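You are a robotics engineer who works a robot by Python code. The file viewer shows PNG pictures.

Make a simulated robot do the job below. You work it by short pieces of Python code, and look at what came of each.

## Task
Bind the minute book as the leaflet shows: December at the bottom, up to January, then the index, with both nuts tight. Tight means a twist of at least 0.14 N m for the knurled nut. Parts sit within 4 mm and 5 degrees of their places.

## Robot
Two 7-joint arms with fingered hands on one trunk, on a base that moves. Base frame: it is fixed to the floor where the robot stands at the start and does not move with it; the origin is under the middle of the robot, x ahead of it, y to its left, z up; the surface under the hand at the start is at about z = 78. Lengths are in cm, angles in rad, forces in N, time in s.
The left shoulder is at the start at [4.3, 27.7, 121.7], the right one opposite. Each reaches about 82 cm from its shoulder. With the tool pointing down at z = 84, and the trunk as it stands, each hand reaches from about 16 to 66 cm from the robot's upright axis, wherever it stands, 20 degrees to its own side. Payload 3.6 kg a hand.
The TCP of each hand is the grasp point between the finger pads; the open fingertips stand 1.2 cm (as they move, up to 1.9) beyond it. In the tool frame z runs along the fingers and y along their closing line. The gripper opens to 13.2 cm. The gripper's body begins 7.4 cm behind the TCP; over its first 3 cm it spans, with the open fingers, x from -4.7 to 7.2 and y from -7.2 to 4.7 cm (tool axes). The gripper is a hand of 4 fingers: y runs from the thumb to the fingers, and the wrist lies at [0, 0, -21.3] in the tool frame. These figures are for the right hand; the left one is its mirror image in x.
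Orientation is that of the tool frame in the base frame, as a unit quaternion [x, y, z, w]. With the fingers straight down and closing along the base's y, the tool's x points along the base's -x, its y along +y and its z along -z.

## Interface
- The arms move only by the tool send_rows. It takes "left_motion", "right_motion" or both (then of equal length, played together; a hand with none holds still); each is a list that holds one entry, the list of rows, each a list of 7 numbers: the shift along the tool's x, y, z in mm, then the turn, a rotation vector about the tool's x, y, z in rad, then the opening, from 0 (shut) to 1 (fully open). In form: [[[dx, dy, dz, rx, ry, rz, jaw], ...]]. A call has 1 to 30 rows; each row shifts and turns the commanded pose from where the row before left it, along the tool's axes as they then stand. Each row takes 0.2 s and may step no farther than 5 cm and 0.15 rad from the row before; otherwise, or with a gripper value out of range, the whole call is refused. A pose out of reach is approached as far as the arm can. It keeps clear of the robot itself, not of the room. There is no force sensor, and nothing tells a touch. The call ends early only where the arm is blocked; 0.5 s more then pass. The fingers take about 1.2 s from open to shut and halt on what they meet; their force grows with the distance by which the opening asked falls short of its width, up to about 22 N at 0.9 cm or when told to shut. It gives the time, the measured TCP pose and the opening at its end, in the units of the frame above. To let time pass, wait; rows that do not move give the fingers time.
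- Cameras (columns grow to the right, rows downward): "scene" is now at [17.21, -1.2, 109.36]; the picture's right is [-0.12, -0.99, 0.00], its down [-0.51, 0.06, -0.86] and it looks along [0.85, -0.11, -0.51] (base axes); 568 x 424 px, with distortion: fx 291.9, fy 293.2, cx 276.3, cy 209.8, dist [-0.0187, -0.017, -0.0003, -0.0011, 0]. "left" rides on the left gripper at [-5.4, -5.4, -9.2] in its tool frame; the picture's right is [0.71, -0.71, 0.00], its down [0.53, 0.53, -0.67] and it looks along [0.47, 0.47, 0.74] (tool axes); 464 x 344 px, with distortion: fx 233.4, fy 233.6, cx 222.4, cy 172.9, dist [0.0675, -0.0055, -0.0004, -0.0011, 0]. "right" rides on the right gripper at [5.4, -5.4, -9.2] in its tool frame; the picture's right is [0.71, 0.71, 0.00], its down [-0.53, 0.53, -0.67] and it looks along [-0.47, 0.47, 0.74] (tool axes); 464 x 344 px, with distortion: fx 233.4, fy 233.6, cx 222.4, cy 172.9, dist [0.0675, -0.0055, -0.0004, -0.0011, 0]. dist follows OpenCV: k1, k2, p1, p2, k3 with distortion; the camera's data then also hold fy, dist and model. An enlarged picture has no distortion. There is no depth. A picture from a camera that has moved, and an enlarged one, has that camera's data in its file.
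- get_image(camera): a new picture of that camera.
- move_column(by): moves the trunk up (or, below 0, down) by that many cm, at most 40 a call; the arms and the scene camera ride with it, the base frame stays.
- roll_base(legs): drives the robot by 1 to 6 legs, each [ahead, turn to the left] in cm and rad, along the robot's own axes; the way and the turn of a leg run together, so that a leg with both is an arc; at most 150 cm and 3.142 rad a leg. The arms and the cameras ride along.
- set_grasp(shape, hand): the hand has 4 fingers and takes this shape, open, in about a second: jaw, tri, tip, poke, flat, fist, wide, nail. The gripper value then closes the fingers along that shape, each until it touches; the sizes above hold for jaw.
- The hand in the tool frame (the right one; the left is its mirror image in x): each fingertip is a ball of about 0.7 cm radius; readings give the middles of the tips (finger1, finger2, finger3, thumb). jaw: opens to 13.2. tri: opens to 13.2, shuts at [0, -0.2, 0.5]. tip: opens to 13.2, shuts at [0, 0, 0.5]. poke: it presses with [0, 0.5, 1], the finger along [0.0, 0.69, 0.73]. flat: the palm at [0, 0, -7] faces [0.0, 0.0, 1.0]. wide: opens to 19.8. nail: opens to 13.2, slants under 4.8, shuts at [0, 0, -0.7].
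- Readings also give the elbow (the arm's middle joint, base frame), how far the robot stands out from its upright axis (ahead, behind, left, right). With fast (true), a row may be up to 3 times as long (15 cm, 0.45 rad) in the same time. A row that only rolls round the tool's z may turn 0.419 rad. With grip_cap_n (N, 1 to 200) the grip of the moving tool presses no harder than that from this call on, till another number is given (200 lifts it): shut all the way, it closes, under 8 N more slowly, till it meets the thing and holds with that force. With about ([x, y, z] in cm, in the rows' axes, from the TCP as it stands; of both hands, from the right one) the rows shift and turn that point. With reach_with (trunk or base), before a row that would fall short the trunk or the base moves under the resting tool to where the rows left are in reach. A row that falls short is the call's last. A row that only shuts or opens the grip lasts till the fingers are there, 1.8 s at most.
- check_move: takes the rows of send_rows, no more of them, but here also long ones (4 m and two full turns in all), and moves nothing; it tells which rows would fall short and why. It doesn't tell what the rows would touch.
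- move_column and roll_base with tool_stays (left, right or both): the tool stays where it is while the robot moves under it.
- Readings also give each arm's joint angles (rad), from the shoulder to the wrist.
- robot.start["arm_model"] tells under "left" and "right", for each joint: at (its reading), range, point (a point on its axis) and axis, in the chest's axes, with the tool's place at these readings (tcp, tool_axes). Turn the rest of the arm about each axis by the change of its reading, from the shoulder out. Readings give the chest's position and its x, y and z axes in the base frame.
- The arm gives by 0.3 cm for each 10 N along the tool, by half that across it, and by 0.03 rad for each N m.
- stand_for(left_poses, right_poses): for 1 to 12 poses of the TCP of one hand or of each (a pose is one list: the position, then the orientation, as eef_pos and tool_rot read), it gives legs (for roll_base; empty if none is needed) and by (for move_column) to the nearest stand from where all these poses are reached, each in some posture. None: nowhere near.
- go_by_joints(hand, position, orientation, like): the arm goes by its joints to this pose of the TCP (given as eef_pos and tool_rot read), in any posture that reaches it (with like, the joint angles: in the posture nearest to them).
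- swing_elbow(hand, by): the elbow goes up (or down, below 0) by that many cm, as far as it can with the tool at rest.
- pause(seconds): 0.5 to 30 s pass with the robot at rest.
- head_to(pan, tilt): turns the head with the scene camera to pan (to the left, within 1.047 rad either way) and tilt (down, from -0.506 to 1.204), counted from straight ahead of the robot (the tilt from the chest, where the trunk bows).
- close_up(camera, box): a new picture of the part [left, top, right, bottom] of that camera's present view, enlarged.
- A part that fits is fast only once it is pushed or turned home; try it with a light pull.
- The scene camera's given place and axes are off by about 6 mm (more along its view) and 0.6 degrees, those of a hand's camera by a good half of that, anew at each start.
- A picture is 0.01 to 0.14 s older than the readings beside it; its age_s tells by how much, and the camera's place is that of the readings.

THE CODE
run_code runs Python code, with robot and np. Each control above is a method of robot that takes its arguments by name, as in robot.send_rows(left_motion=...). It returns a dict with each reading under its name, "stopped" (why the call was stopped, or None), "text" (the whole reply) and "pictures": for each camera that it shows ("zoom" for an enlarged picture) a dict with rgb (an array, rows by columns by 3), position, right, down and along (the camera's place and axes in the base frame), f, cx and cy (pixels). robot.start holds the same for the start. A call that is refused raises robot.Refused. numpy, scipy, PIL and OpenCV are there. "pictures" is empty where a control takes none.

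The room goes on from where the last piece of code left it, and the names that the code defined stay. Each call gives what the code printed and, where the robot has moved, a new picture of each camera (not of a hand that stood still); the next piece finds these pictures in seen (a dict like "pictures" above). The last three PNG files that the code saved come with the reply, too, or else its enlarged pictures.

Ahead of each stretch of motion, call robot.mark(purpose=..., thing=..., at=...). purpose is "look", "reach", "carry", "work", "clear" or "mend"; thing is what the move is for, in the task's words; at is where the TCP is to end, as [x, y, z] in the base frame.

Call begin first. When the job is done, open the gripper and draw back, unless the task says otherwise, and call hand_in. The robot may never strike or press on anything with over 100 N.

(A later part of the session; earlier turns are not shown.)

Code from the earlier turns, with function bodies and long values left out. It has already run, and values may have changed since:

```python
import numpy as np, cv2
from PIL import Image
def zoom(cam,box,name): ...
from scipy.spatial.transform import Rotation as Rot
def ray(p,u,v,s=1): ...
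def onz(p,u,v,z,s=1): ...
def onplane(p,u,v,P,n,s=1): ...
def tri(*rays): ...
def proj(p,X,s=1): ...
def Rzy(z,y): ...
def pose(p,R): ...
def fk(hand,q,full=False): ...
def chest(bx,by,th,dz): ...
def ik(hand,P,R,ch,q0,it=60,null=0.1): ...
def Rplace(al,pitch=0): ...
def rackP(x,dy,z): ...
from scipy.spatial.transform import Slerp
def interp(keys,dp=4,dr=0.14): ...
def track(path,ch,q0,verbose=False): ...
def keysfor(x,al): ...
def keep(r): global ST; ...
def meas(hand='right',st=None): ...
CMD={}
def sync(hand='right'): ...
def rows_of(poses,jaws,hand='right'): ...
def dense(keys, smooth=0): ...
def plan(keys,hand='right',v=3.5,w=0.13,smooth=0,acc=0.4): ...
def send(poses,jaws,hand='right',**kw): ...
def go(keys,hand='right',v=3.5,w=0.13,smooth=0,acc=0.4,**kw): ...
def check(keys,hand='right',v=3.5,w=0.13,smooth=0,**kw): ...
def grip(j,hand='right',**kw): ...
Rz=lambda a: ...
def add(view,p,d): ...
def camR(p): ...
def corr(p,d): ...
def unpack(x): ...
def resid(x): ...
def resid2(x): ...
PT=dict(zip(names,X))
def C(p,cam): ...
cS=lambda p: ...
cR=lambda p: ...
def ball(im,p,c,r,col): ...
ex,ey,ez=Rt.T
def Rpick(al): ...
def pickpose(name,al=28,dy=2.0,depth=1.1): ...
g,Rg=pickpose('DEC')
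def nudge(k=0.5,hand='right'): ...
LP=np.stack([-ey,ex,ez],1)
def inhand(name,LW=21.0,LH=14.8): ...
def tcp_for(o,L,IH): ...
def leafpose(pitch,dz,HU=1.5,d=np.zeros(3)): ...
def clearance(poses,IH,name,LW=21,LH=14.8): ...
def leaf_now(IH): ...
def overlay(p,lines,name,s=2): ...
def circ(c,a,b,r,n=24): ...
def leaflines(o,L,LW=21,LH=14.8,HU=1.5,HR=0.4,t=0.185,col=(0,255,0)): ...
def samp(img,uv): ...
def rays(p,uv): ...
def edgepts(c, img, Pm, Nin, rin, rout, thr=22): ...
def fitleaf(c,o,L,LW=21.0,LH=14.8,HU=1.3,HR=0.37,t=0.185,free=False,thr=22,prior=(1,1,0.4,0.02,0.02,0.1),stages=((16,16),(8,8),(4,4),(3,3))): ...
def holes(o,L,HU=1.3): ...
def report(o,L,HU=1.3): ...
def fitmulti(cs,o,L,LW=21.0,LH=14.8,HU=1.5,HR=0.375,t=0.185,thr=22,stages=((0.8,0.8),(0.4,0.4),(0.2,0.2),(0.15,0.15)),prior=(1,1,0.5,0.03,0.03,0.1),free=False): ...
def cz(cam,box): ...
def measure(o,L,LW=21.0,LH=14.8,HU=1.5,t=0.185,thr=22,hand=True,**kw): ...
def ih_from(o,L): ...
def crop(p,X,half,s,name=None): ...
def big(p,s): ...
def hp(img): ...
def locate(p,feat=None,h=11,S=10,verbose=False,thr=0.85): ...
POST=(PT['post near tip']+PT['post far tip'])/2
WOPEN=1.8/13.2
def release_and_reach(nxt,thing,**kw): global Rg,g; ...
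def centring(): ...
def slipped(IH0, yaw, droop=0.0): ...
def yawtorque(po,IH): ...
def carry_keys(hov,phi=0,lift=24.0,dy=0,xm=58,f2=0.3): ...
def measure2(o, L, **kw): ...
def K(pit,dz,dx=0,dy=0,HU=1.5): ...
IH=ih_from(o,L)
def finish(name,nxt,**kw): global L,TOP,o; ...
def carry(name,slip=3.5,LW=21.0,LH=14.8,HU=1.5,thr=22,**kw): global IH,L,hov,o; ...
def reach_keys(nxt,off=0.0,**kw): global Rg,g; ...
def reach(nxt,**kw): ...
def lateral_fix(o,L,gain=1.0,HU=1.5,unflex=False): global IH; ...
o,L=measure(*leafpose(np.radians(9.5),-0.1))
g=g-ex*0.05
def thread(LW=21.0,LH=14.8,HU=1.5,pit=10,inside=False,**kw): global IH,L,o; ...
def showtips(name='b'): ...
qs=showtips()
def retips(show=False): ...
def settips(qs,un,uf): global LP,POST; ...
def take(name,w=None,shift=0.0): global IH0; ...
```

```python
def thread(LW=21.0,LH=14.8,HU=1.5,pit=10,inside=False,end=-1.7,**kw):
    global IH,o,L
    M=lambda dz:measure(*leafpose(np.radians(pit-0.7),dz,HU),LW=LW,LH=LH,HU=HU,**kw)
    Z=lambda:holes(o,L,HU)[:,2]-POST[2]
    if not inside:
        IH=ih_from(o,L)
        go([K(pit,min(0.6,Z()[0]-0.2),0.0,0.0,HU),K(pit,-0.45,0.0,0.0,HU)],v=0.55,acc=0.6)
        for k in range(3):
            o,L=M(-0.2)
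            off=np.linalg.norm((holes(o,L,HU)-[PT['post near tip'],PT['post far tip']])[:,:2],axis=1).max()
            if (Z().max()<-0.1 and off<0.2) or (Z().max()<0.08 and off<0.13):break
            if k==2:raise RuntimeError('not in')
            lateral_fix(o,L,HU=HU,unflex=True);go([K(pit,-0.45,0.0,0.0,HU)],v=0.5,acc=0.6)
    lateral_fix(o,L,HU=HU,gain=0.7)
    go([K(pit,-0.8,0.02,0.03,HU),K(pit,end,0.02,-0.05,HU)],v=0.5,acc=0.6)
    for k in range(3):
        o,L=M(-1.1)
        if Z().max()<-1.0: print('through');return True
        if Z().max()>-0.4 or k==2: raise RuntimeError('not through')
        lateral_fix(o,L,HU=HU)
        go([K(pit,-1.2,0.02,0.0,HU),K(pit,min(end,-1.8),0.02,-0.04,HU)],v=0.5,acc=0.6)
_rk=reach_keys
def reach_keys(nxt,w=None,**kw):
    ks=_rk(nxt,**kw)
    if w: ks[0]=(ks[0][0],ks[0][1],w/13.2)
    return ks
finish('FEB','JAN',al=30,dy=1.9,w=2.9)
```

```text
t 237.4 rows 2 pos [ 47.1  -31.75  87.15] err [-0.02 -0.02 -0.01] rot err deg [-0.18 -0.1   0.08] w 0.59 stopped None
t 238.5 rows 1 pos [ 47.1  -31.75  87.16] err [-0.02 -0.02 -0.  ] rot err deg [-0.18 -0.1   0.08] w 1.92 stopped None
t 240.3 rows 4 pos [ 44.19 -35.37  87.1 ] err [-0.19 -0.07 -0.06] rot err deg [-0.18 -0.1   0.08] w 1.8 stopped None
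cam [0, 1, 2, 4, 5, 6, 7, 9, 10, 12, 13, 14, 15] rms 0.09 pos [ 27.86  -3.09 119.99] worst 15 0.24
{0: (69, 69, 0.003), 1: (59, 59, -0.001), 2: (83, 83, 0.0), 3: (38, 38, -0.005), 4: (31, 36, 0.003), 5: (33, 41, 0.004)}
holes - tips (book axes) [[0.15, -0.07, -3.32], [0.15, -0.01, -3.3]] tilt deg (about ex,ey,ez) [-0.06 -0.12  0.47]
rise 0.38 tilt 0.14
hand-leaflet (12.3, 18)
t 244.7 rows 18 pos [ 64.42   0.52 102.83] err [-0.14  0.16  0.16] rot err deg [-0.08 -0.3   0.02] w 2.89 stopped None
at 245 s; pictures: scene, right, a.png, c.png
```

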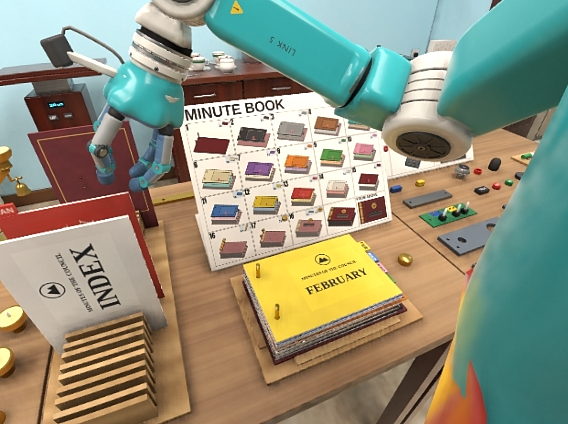

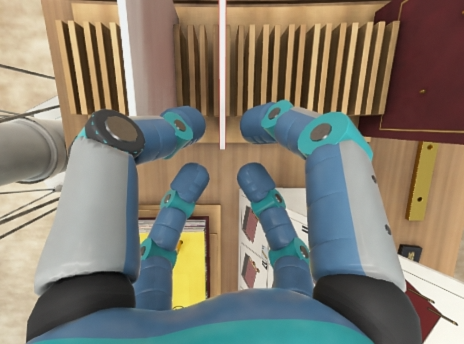

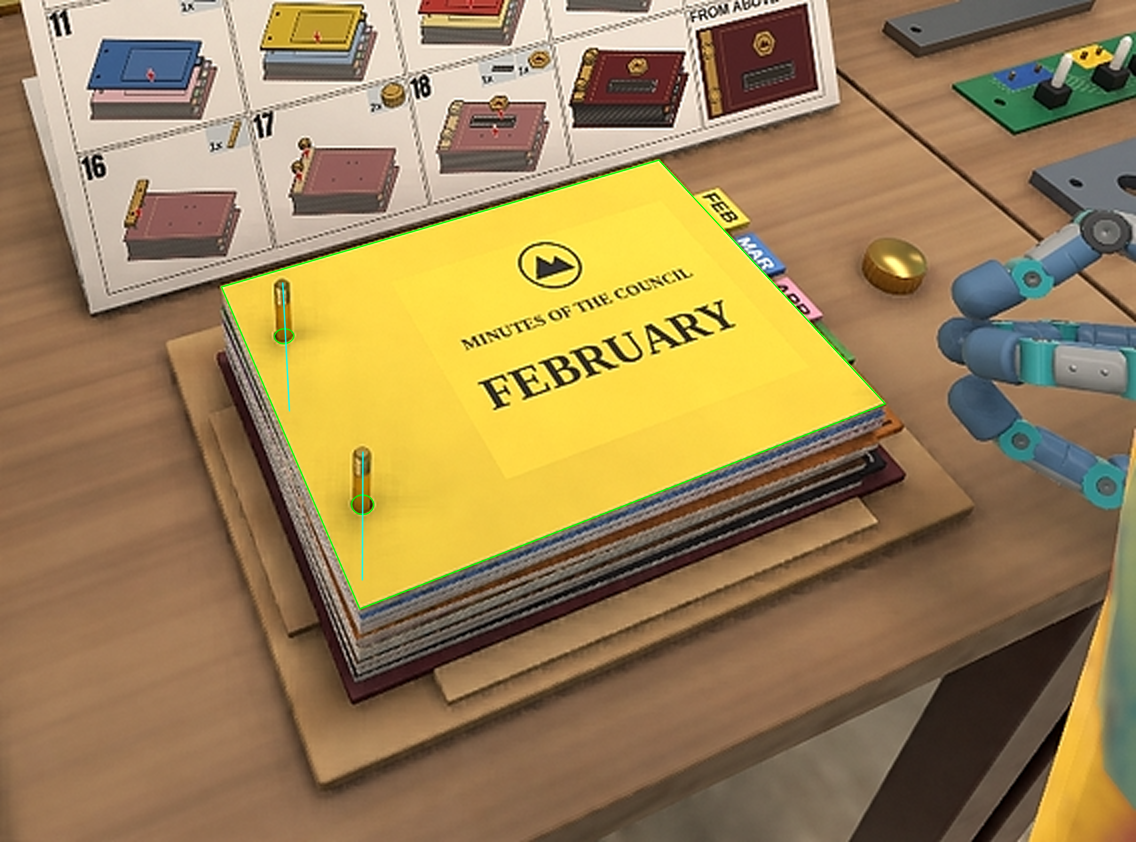

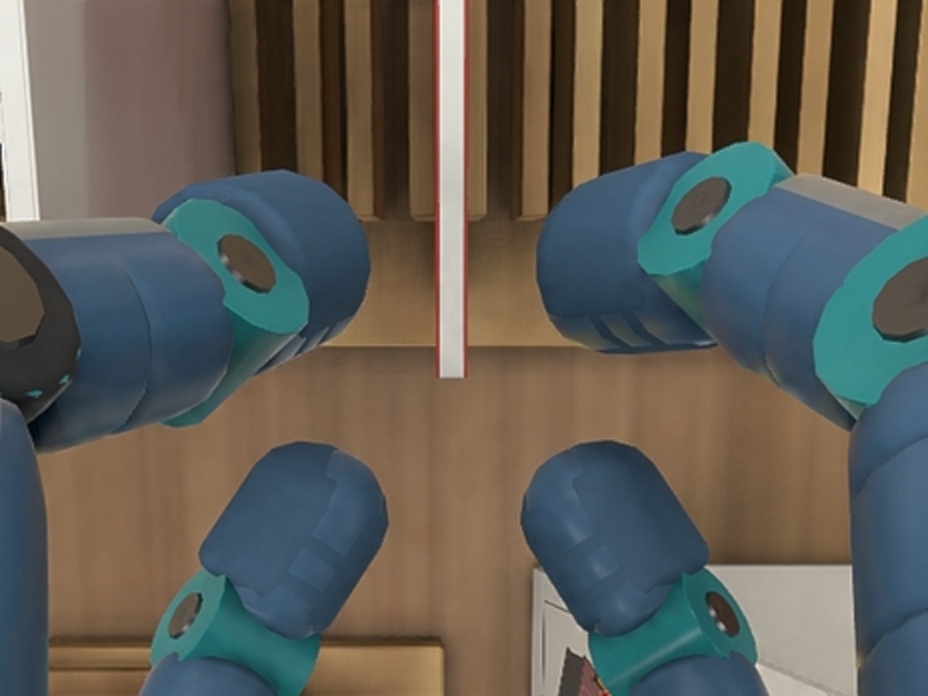

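```python
far2=zoom('right',[340,125,464,290],'b')
take('JAN',w=2.9)
carry('JAN',slip=3.5,lift=25,phi=8,dy=1.5)
thread()
```

```text
t 246.0 rows 5 pos [64.64  2.38 99.  ] err [-0.02 -0.08 -0.03] rot err deg [-0.08 -0.3   0.02] w 2.89 stopped None
t 247.5 rows 1 pos [64.66  2.38 99.02] err [-0.   -0.08 -0.01] rot err deg [-0.08 -0.3   0.02] w 0.39 stopped None
[[0.98, -0.05, 0.52], [-0.02, 0.74, 0.56], [-0.93, -0.01, 0.51], [0.0, -0.8, 0.51]]
24 {'leaves': (2.6, 8), 'rack': (9.0, 0), 'leaflet': (8.7, 0), 'hand-leaflet': (13.0, 0), 'posts': (1.6, 23), 'ymax': (-15.6, 1), 'xmin': (45.5, 22)}
t 252.7 rows 24 pos [ 47.17 -31.62  91.31] err [ 0.01  0.14 -0.05] rot err deg [0.04 0.16 0.38] w 0.35 stopped None
cam [0, 1, 2, 5, 6, 7, 9, 10, 12, 13, 14] rms 0.11 pos [ 27.86  -3.12 119.9 ] worst 5 0.28
{0: (68, 68, 0.004), 1: (51, 51, 0.001), 2: (76, 76, 0.002), 3: (43, 43, -0.001), 4: (40, 40, 0.001), 5: (48, 48, 0.002)}
holes - tips (book axes) [[-0.17, 0.28, 1.28], [-0.18, 0.35, 1.22]] tilt deg (about ex,ey,ez) [-9.91  0.38  0.49]
t 254.0 rows 5 pos [ 47.07 -31.9   89.67] err [-0.08  0.13  0.02] rot err deg [0.04 0.19 0.2 ] w 0.35 stopped None
cam [0, 1, 2, 5, 6, 7, 9, 10, 12, 13, 14] rms 0.08 pos [ 27.84  -3.09 119.9 ] worst 0 0.2
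{0: (67, 67, 0.003), 1: (52, 52, 0.002), 2: (77, 77, 0.001), 3: (43, 43, 0.001), 4: (38, 38, -0.001), 5: (48, 48, 0.002)}
holes - tips (book axes) [[-0.01, -0.13, 0.08], [-0.01, -0.11, 0.16]] tilt deg (about ex,ey,ez) [-8.78 -0.61  0.11]
t 254.7 rows 1 pos [ 47.15 -31.94  89.74] err [ 0.   -0.11  0.09] rot err deg [-0.23 -0.07 -0.19] w 0.37 stopped None
cam [0, 1, 2, 5, 6, 7, 9, 10, 12, 13, 14] rms 0.08 pos [ 27.87  -3.1  119.91] worst 7 0.18
{0: (68, 68, 0.005), 1: (52, 52, 0.002), 2: (77, 77, 0.001), 3: (42, 42, 0.0), 4: (38, 38, -0.004), 5: (48, 48, -0.001)}
holes - tips (book axes) [[0.07, -0.06, -0.39], [0.06, -0.08, -0.32]] tilt deg (about ex,ey,ez) [-10.15  -0.45  -0.15]
t 255.7 rows 4 pos [ 47.13 -31.72  88.43] err [-0.02  0.12  0.03] rot err deg [-0.23 -0.07 -0.26] w 0.37 stopped None
cam [0, 1, 2, 5, 6, 7, 9, 10, 12, 13, 14] rms 0.08 pos [ 27.85  -3.09 119.89] worst 0 0.22
{0: (69, 69, 0.002), 1: (52, 52, 0.001), 2: (78, 78, 0.001), 3: (42, 42, 0.0), 4: (29, 37, 0.011), 5: (35, 44, 0.009)}
holes - tips (book axes) [[0.1, -0.05, -1.64], [0.09, -0.07, -1.56]] tilt deg (about ex,ey,ez) [-10.01  -0.54  -0.17]
through
at 256 s; pictures: scene, right, b.png, a.png
```

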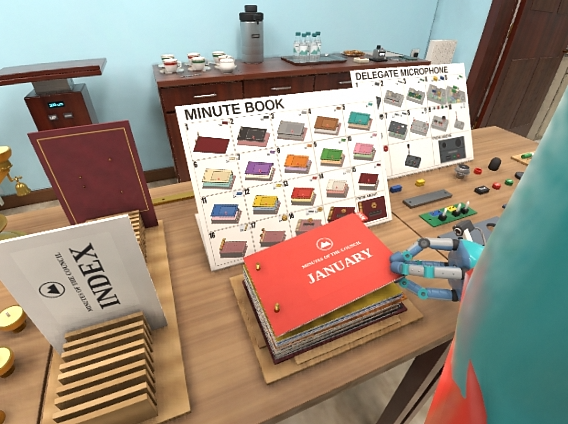

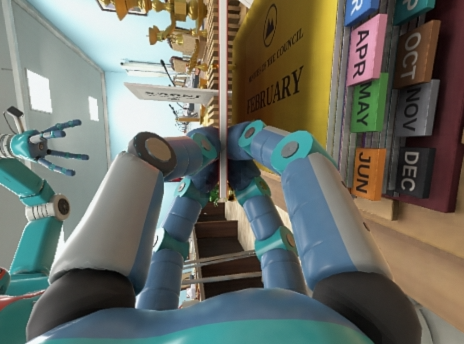

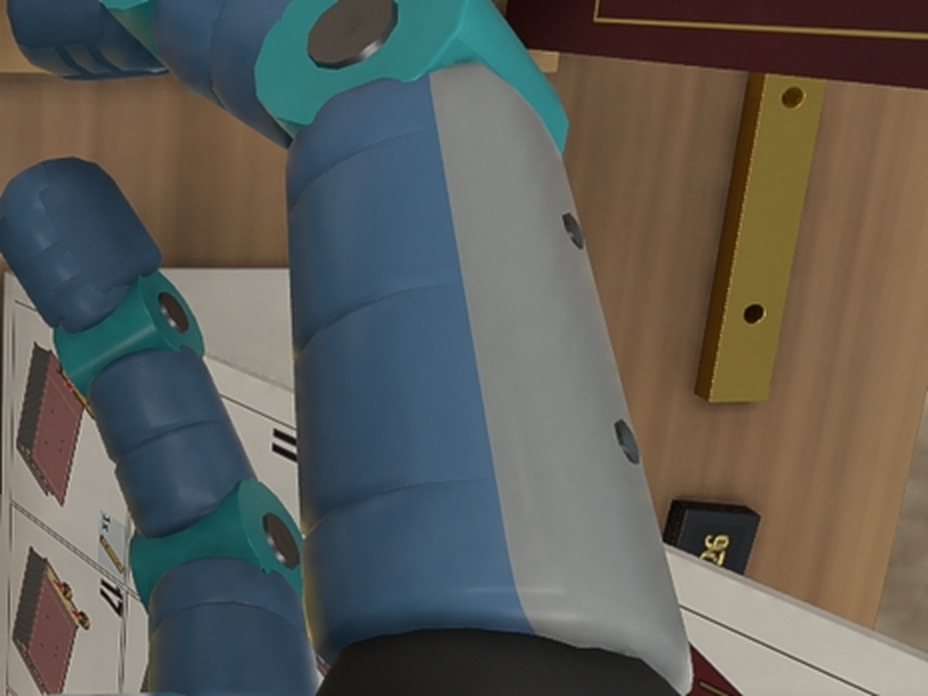

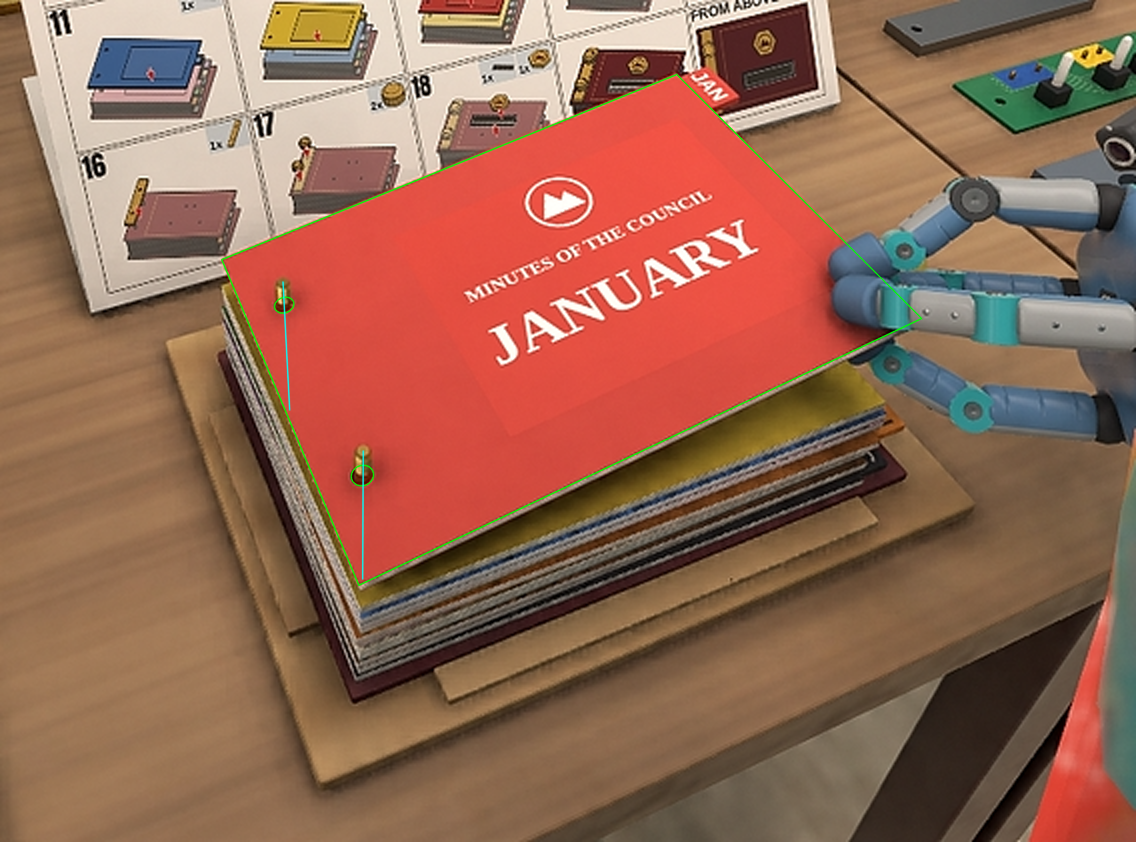

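```python
finish('JAN','IDX',al=30,dy=1.9,w=2.9)
```

```text
t 256.6 rows 2 pos [ 47.18 -31.88  87.37] err [ 0.08 -0.03 -0.02] rot err deg [-0.15 -0.14 -0.31] w 0.37 stopped None
t 258.6 rows 1 pos [ 47.13 -31.87  87.33] err [ 0.03 -0.02 -0.06] rot err deg [-0.08 -0.27 -0.24] w 1.87 stopped None
t 259.8 rows 4 pos [ 44.36 -35.5   87.39] err [-0.02 -0.07  0.  ] rot err deg [-0.08 -0.27 -0.24] w 1.85 stopped None
cam [0, 1, 2, 5, 6, 7, 9, 10, 12, 13, 14] rms 0.07 pos [ 27.85  -3.09 120.  ] worst 13 0.15
{0: (69, 69, -0.002), 1: (58, 58, 0.002), 2: (84, 84, -0.001), 3: (39, 39, -0.001), 4: (34, 38, 0.006), 5: (34, 42, -0.003)}
holes - tips (book axes) [[0.08, -0.09, -2.89], [0.08, 0.04, -2.88]] tilt deg (about ex,ey,ez) [-0.03 -0.03  0.97]
rise 0.43 tilt 0.05
hand-leaflet (17.2, 18)
t 264.0 rows 18 pos [ 58.78   0.85 102.34] err [ 0.02  0.22 -0.32] rot err deg [-0.08  0.37 -0.07] w 2.91 stopped None
at 264 s; pictures: scene, right, a.png, c.png
```

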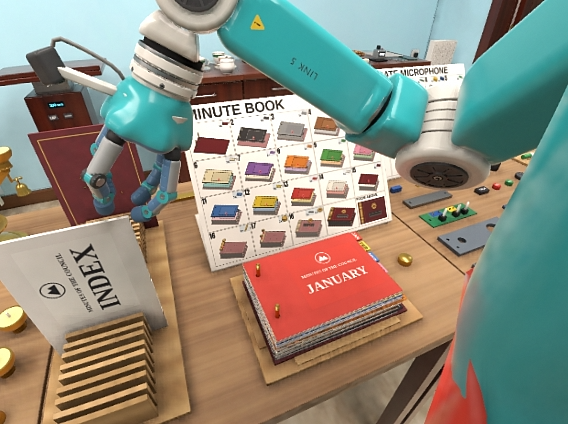

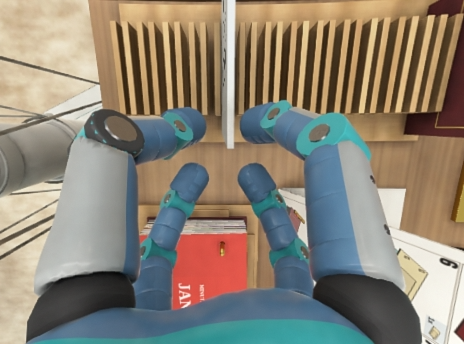

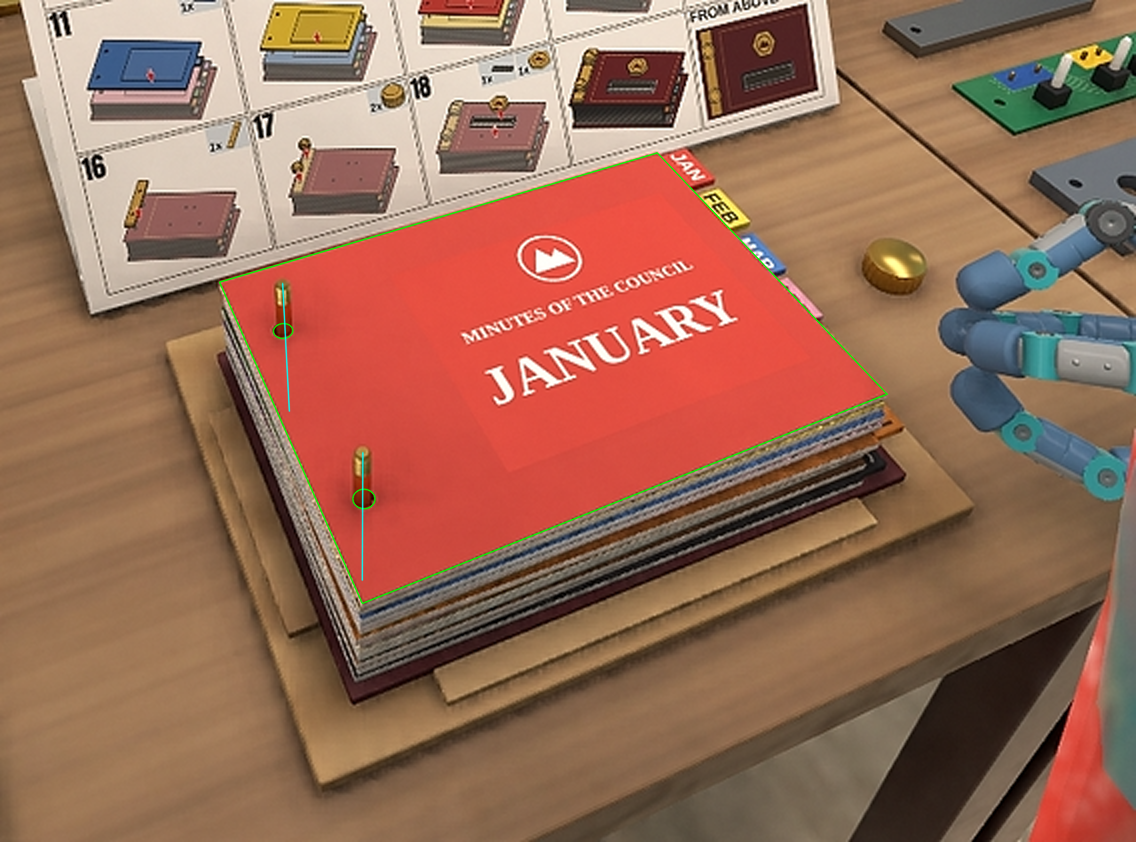

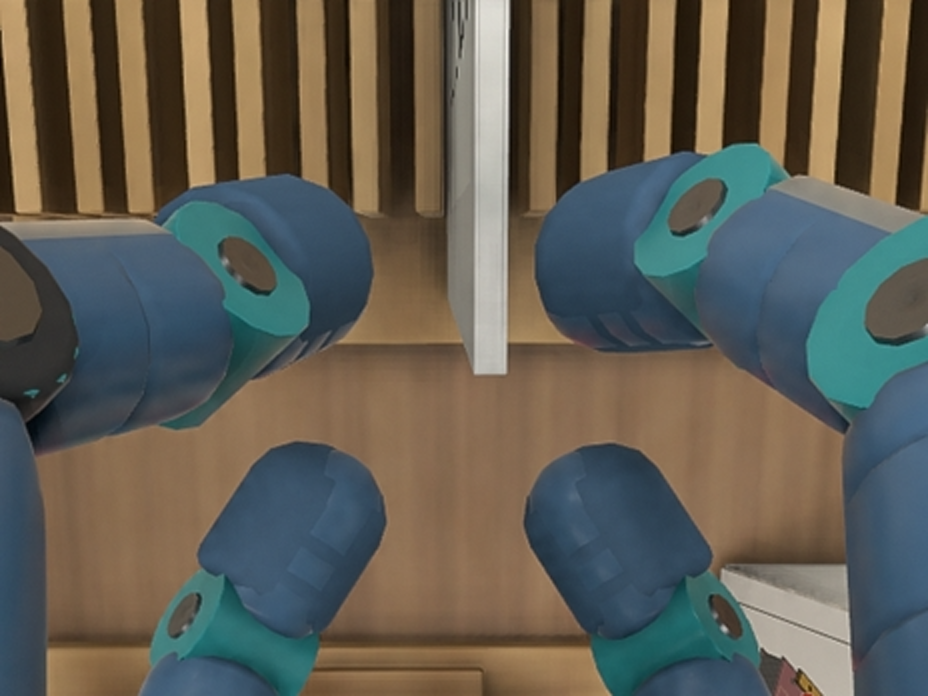

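```python
take('IDX',w=2.9,shift=0.25)
carry('IDX',slip=3.5,lift=20,phi=10,dy=3,thr=16)
```

```text
t 265.5 rows 5 pos [59.05  2.59 99.06] err [ 0.06 -0.14  0.03] rot err deg [ 0.07 -0.27 -0.34] w 2.91 stopped None
t 266.8 rows 1 pos [59.07  2.57 99.06] err [ 0.08 -0.16  0.03] rot err deg [ 0.17 -0.23 -0.33] w 0.71 stopped None
[[0.96, 0.03, 0.45], [0.04, 0.94, 0.53], [-0.84, 0.03, 0.52], [0.01, -0.92, 0.37]]
23 {'leaves': (20.6, 16), 'rack': (9.0, 0), 'leaflet': (10.1, 22), 'hand-leaflet': (17.8, 0), 'posts': (1.6, 22), 'ymax': (-15.9, 0), 'xmin': (45.5, 21)}
t 271.9 rows 23 pos [ 47.11 -31.86  91.19] err [-0.01 -0.05 -0.01] rot err deg [-0.    0.1   0.27] w 0.63 stopped None
cam [0, 1, 2, 5, 6, 7, 9, 10, 12, 13, 14] rms 0.09 pos [ 27.86  -3.11 120.01] worst 7 0.21
{0: (68, 68, -0.002), 1: (50, 50, 0.0), 2: (75, 75, 0.001), 3: (44, 44, 0.0), 4: (39, 39, -0.007), 5: (48, 48, -0.008)}
holes - tips (book axes) [[-0.21, -0.1, 1.19], [-0.21, 0.02, 1.27]] tilt deg (about ex,ey,ez) [-10.28  -0.64   0.85]
at 272 s; pictures: scene, right, a.png
```

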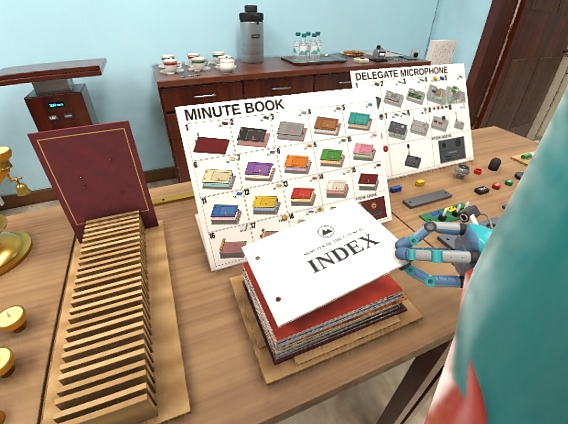

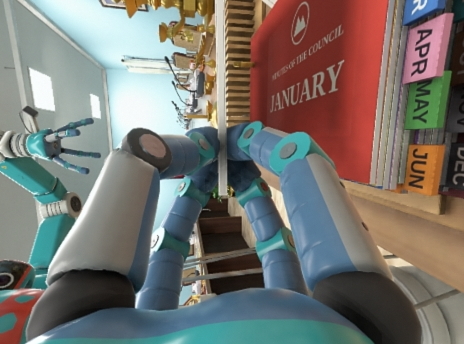

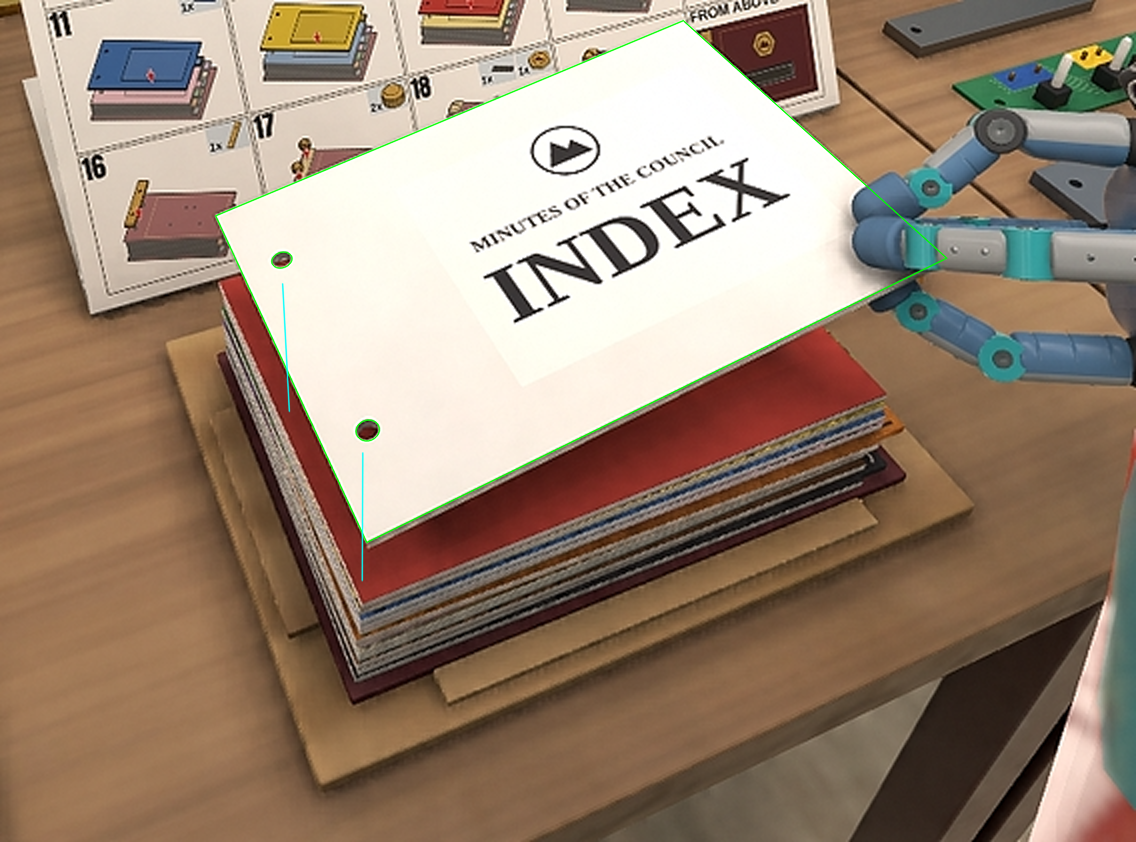

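```python
thread(thr=16,end=-1.6)
finish('IDX',None)
dS=locate(cz('scene',[215,195,435,395]))
cv1=corr(C(cz('scene',[10,105,200,245]),'S'),dS);Image.fromarray(big(cv1,2)).save('b.png')
print(proj(cv1,[PT['COV TR'],PT['COV TL']],2))
for al_ in (28,35,42):
    ks=reach_keys('COV',al=al_,dy=2.0,depth=1.3,off=0.6,w=3.2)
    po,ja=plan(ks,v=4,w=0.14,smooth=4);print(al_,clearance(po+[(g,Rg)],(np.zeros(3),np.eye(3)*0),'COV')['hand-leaflet'],robot.check_move(right_motion=[rows_of(po+[(g,Rg)],ja+[WOPEN])])['text'][:300])
```

```text
t 272.9 rows 4 pos [ 47.24 -31.65  89.75] err [0.16 0.05 0.27] rot err deg [0.22 0.04 0.17] w 0.63 stopped None
cam [0, 1, 2, 5, 6, 7, 9, 10, 12, 13, 14] rms 0.09 pos [ 27.85  -3.11 120.  ] worst 0 0.21
{0: (69, 69, -0.002), 1: (53, 53, -0.0), 2: (77, 77, 0.0), 3: (44, 44, -0.0), 4: (41, 41, -0.007), 5: (48, 48, -0.007)}
holes - tips (book axes) [[0.28, 0.17, 0.13], [0.28, 0.17, 0.2]] tilt deg (about ex,ey,ez) [-8.85 -0.44 -0.07]
t 273.5 rows 1 pos [ 46.98 -31.79  89.65] err [0.15 0.01 0.17] rot err deg [-0.04  0.08  0.05] w 0.63 stopped None
cam [0, 1, 2, 5, 6, 7, 9, 10, 12, 13, 14] rms 0.07 pos [ 27.85  -3.11 120.01] worst 7 0.15
{0: (68, 68, -0.003), 1: (52, 52, 0.001), 2: (77, 77, -0.0), 3: (44, 44, -0.0), 4: (39, 39, -0.006), 5: (48, 48, -0.007)}
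holes - tips (book axes) [[-0.05, -0.04, -0.29], [-0.05, -0.07, -0.28]] tilt deg (about ex,ey,ez) [-9.89 -0.04 -0.24]
t 274.7 rows 4 pos [ 47.03 -31.79  88.54] err [0.1  0.05 0.21] rot err deg [-0.03 -0.11 -0.12] w 0.63 stopped None
cam [0, 1, 2, 5, 6, 7, 9, 10, 12, 13, 14] rms 0.1 pos [ 27.86  -3.11 119.99] worst 0 0.26
{0: (67, 67, -0.0), 1: (52, 52, -0.0), 2: (78, 78, 0.001), 3: (44, 44, 0.0), 4: (17, 31, 0.024), 5: (21, 45, 0.051)}
holes - tips (book axes) [[-0.03, -0.06, -1.32], [-0.03, -0.07, -1.29]] tilt deg (about ex,ey,ez) [-9.65 -0.24 -0.04]
through
t 275.2 rows 1 pos [ 47.   -31.89  87.84] err [ 0.04 -0.06  0.21] rot err deg [-0.23 -0.2  -0.07] w 0.63 stopped None
t 276.4 rows 1 pos [ 47.   -31.86  87.88] err [ 0.04 -0.03  0.25] rot err deg [-0.1  -0.26  0.07] w 1.78 stopped None
t 277.6 rows 4 pos [ 44.36 -35.57  87.81] err [ 0.14 -0.17  0.18] rot err deg [-0.1  -0.26  0.07] w 1.7 stopped None
cam [0, 1, 2, 5, 6, 7, 9, 10, 12, 13, 14] rms 0.06 pos [ 27.86  -3.08 120.01] worst 13 0.14
{0: (68, 68, -0.0), 1: (57, 57, -0.001), 2: (83, 83, 0.001), 3: (47, 47, -0.0), 4: (23, 38, -0.0), 5: (32, 46, -0.006)}
holes - tips (book axes) [[0.04, -0.11, -2.46], [0.03, 0.02, -2.45]] tilt deg (about ex,ey,ez) [-0.04 -0.08  0.96]
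rise 0.45 tilt 0.09
[[721.28 123.78]
 [109.03 194.24]]
28 (2.6, 19) right hand would fall short: row 20 (row 20: the arm is stretched; short by 0.8 cm and 0.0 rad; the last pose is in reach with the trunk moved by -5.0 cm; with reach_with the robot looks for a place from which the rows are in reach)
right fingertips at the last pose, as now bent (base frame): [[86.9
35 (1.5, 18) every row is in reach
right fingertips at the last pose, as now bent (base frame): [[86.9, 2.1, 101.5], [86.8, 0.4, 100.3], [84.7, 0.5, 100.3], [84.8, 2.1, 101.5]]
42 (0.5, 18) every row is in reach
right fingertips at the last pose, as now bent (base frame): [[86.9, 2.0, 101.7], [86.8, 0.5, 100.2], [84.7, 0.6, 100.2], [84.8, 2.1, 101.6]]
at 278 s; pictures: scene, right, a.png, b.png
```

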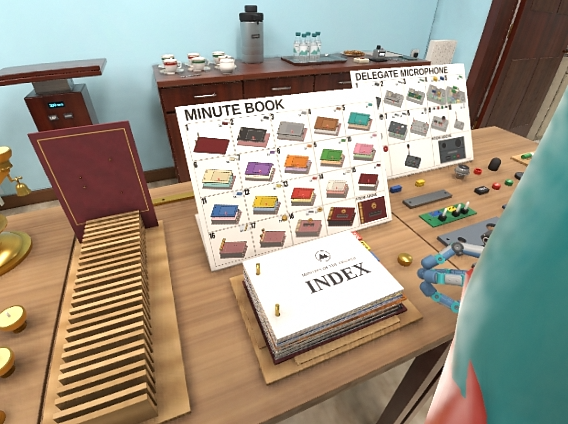

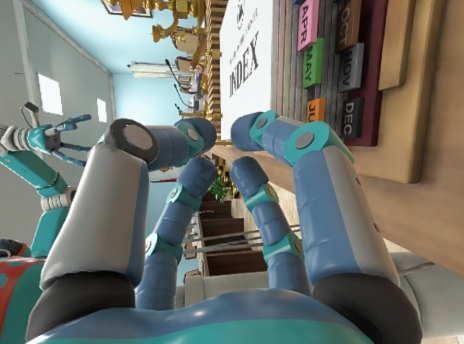

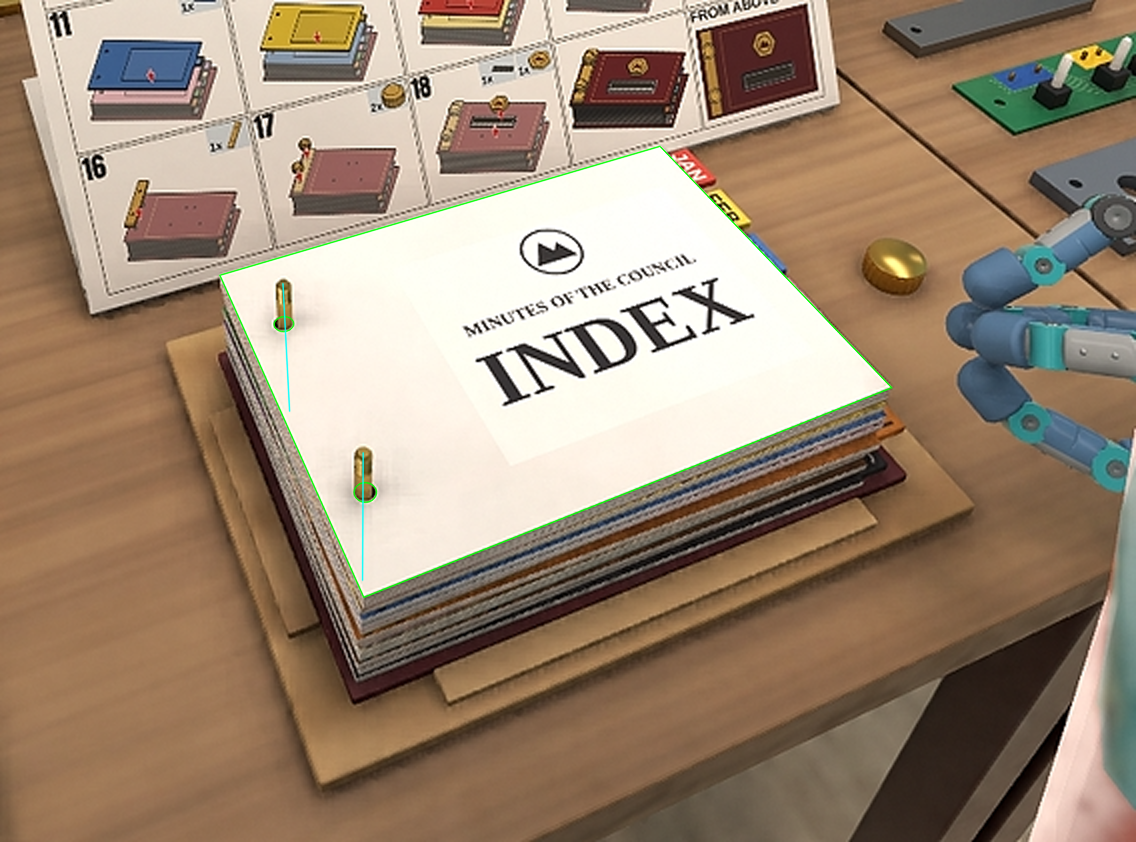

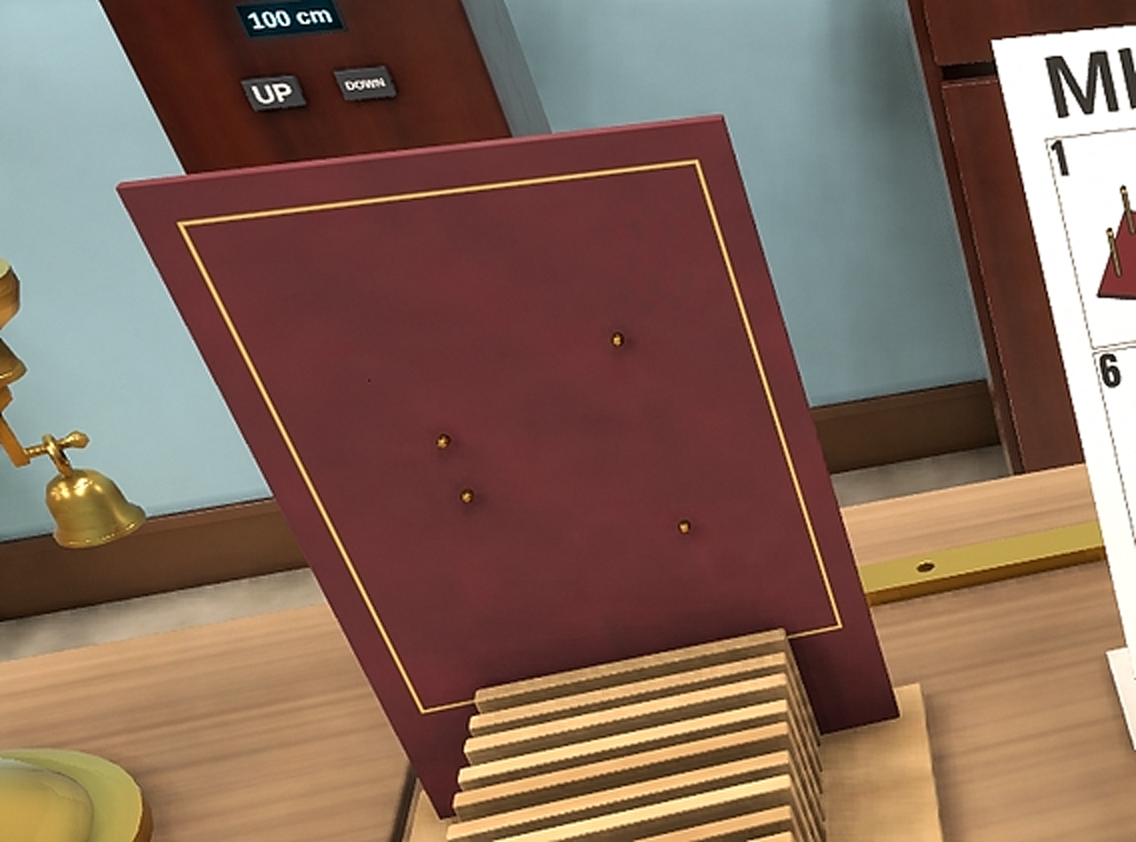

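```python
a,b=onz(cv1,724,116,102.11,2),onz(cv1,118,185,102.11,2);print(a-PT['COV TR'],b-PT['COV TL'])
reach('COV',al=34,dy=1.9,depth=1.3,off=0.6,w=3.4);v1=centring()
print(ST['right_joint angles'],ST['chest position'])
zz=zoom('scene',[80,70,220,175],'b')
```

```text
[ 0.72 -0.11  0.  ] [ 0.72 -0.08  0.  ]
hand-leaflet (1.6, 18)
t 282.3 rows 18 pos [ 85.63  -1.38 105.07] err [0.06 0.07 0.39] rot err deg [-0.14  0.29 -0.03] w 3.42 stopped None
[1.079, 0.522, -0.286, 0.66, -1.96, 1.414, -1.868] [13.95, -2.71, 130.17]
at 282 s; pictures: scene, right, c.png, b.png
```

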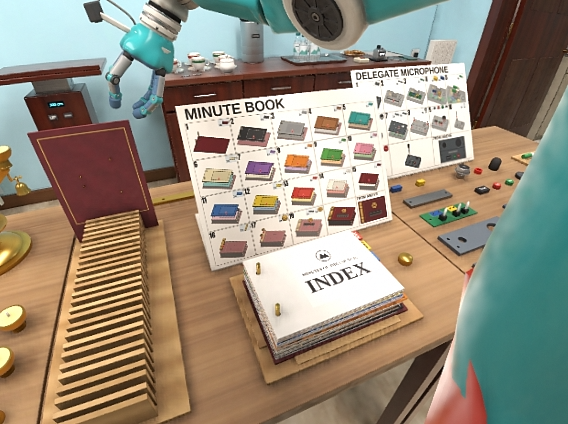

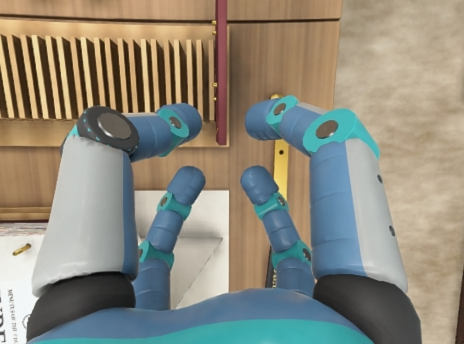

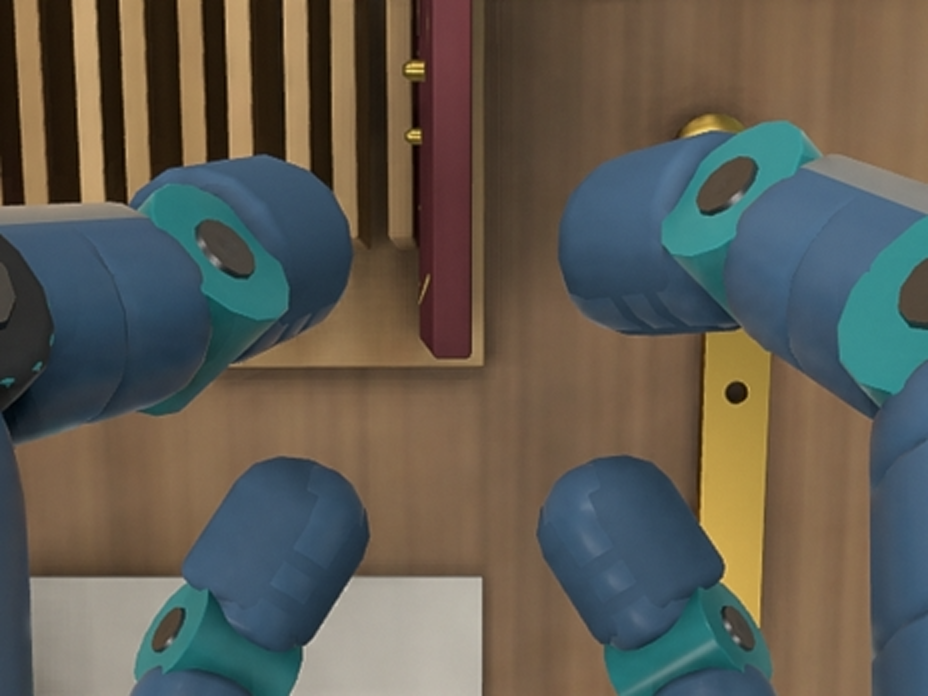

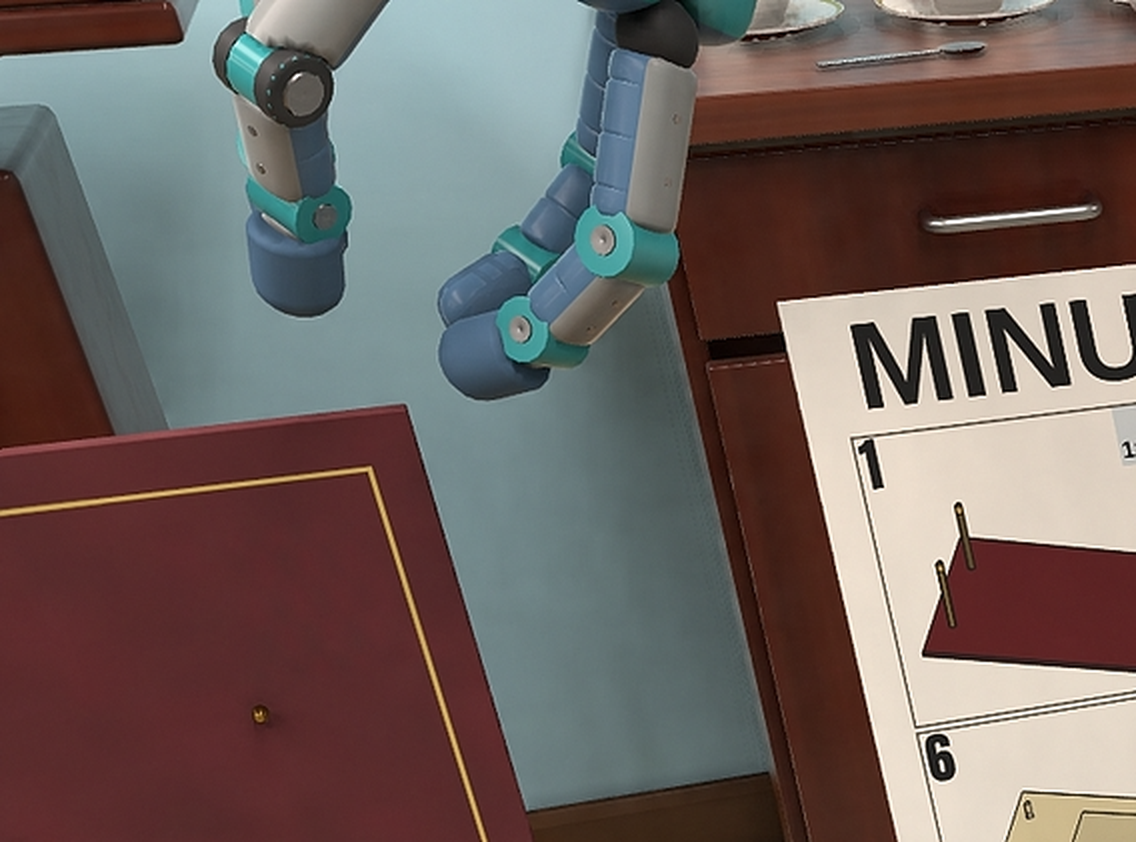

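```python
g=g-ex*0.45
take('COV',w=3.4,shift=0.2)
IH=slipped(IH0,5.5);HUc=1.9
hov=tcp_for(*leafpose(np.radians(9.5),2.5,HUc,d=ex*0.2+ey*0.15),IH)
g0,Rg0=CMD['right'];sl=Slerp([0,1],Rot.from_matrix([Rg0,hov[1]]))
keys=[(g0+ez*9,Rg0),(np.array([70,-1,117.]),sl(0.15).as_matrix()),(np.array([56,-15,113.]),sl(0.5).as_matrix()),(np.array([51,-29,103.]),sl(0.85).as_matrix()),(hov[0]+ez*3,hov[1]),hov]
po,ja=plan(keys,v=3.5,w=0.12,smooth=4);print(len(po),clearance(po,IH,'COV',23.4,15.8),yawtorque(po,IH))
print(robot.check_move(right_motion=[rows_of(po,ja)])['text'])
```

```text
t 283.7 rows 5 pos [ 85.34   0.79 101.19] err [ 0.01 -0.12 -0.01] rot err deg [-0.14  0.29 -0.03] w 3.42 stopped None
t 285.4 rows 1 pos [ 85.34   0.78 101.18] err [ 0.01 -0.13 -0.02] rot err deg [-0.14  0.29 -0.03] w 0.56 stopped None
[[0.91, -0.02, 0.64], [-0.01, 0.91, 0.49], [-0.91, -0.04, 0.45], [0.02, -0.9, 0.55]]
25 {'rack': (7.1, 4), 'leaflet': (6.9, 4), 'hand-leaflet': (2.4, 0), 'posts': (2.5, 24), 'ymax': (-15.1, 1), 'xmin': (44.9, 24)} [4.9 4.9 5.  5.3 5.6 6.  6.3 6.7 7.1 7.5 7.7 7.8 7.7 7.6 7.3 6.9 6.3 5.7 4.9 4.1 3.2 2.3 1.5 1.  1. ]
every row is in reach
right fingertips at the last pose, as now bent (base frame): [[47.5, -33.6, 91.5], [46.5, -32.9, 91.3], [46.5, -32.7, 92.6], [47.4, -33.5, 92.7]]
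at 285 s; pictures: scene, right
```

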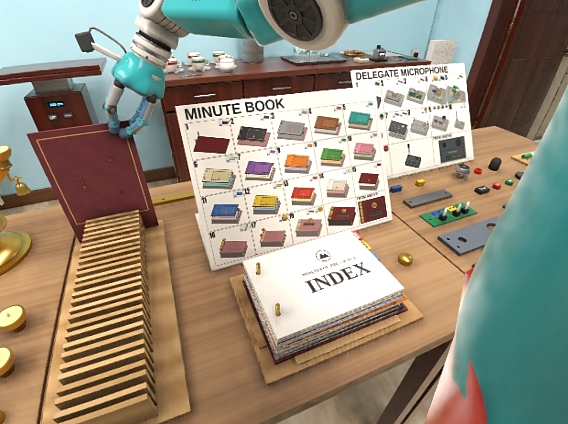

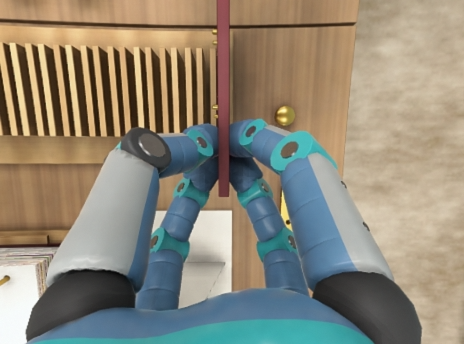

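```python
far3=cz('right',[230,80,330,240])
keys[0]=(g0+ez*11.5,Rg0)
robot.mark(purpose='carry',thing='front cover',at=[47,-33.5,88.5])
go(keys,v=3.5,w=0.12,smooth=4)
p=cz('scene',[215,175,445,375]);dS=locate(cz('scene',[215,195,435,395]),verbose=True);c=corr(C(p,'S'),dS)
overlay(c,leaflines(*leafpose(np.radians(9.5),2.5,HUc),23.4,15.8,HUc,0.375,0.22),'a')
```

```text
t 290.9 rows 25 pos [ 46.84 -33.59  91.85] err [ 0.39 -0.03 -0.55] rot err deg [-0.09 -0.09  0.14] w 0.45 stopped None
cam [0, 1, 2, 5, 6, 7, 9, 10, 12, 13, 14] rms 0.14 pos [ 27.88  -3.14 120.02] worst 7 0.41
at 291 s; pictures: scene, right, a.png
```

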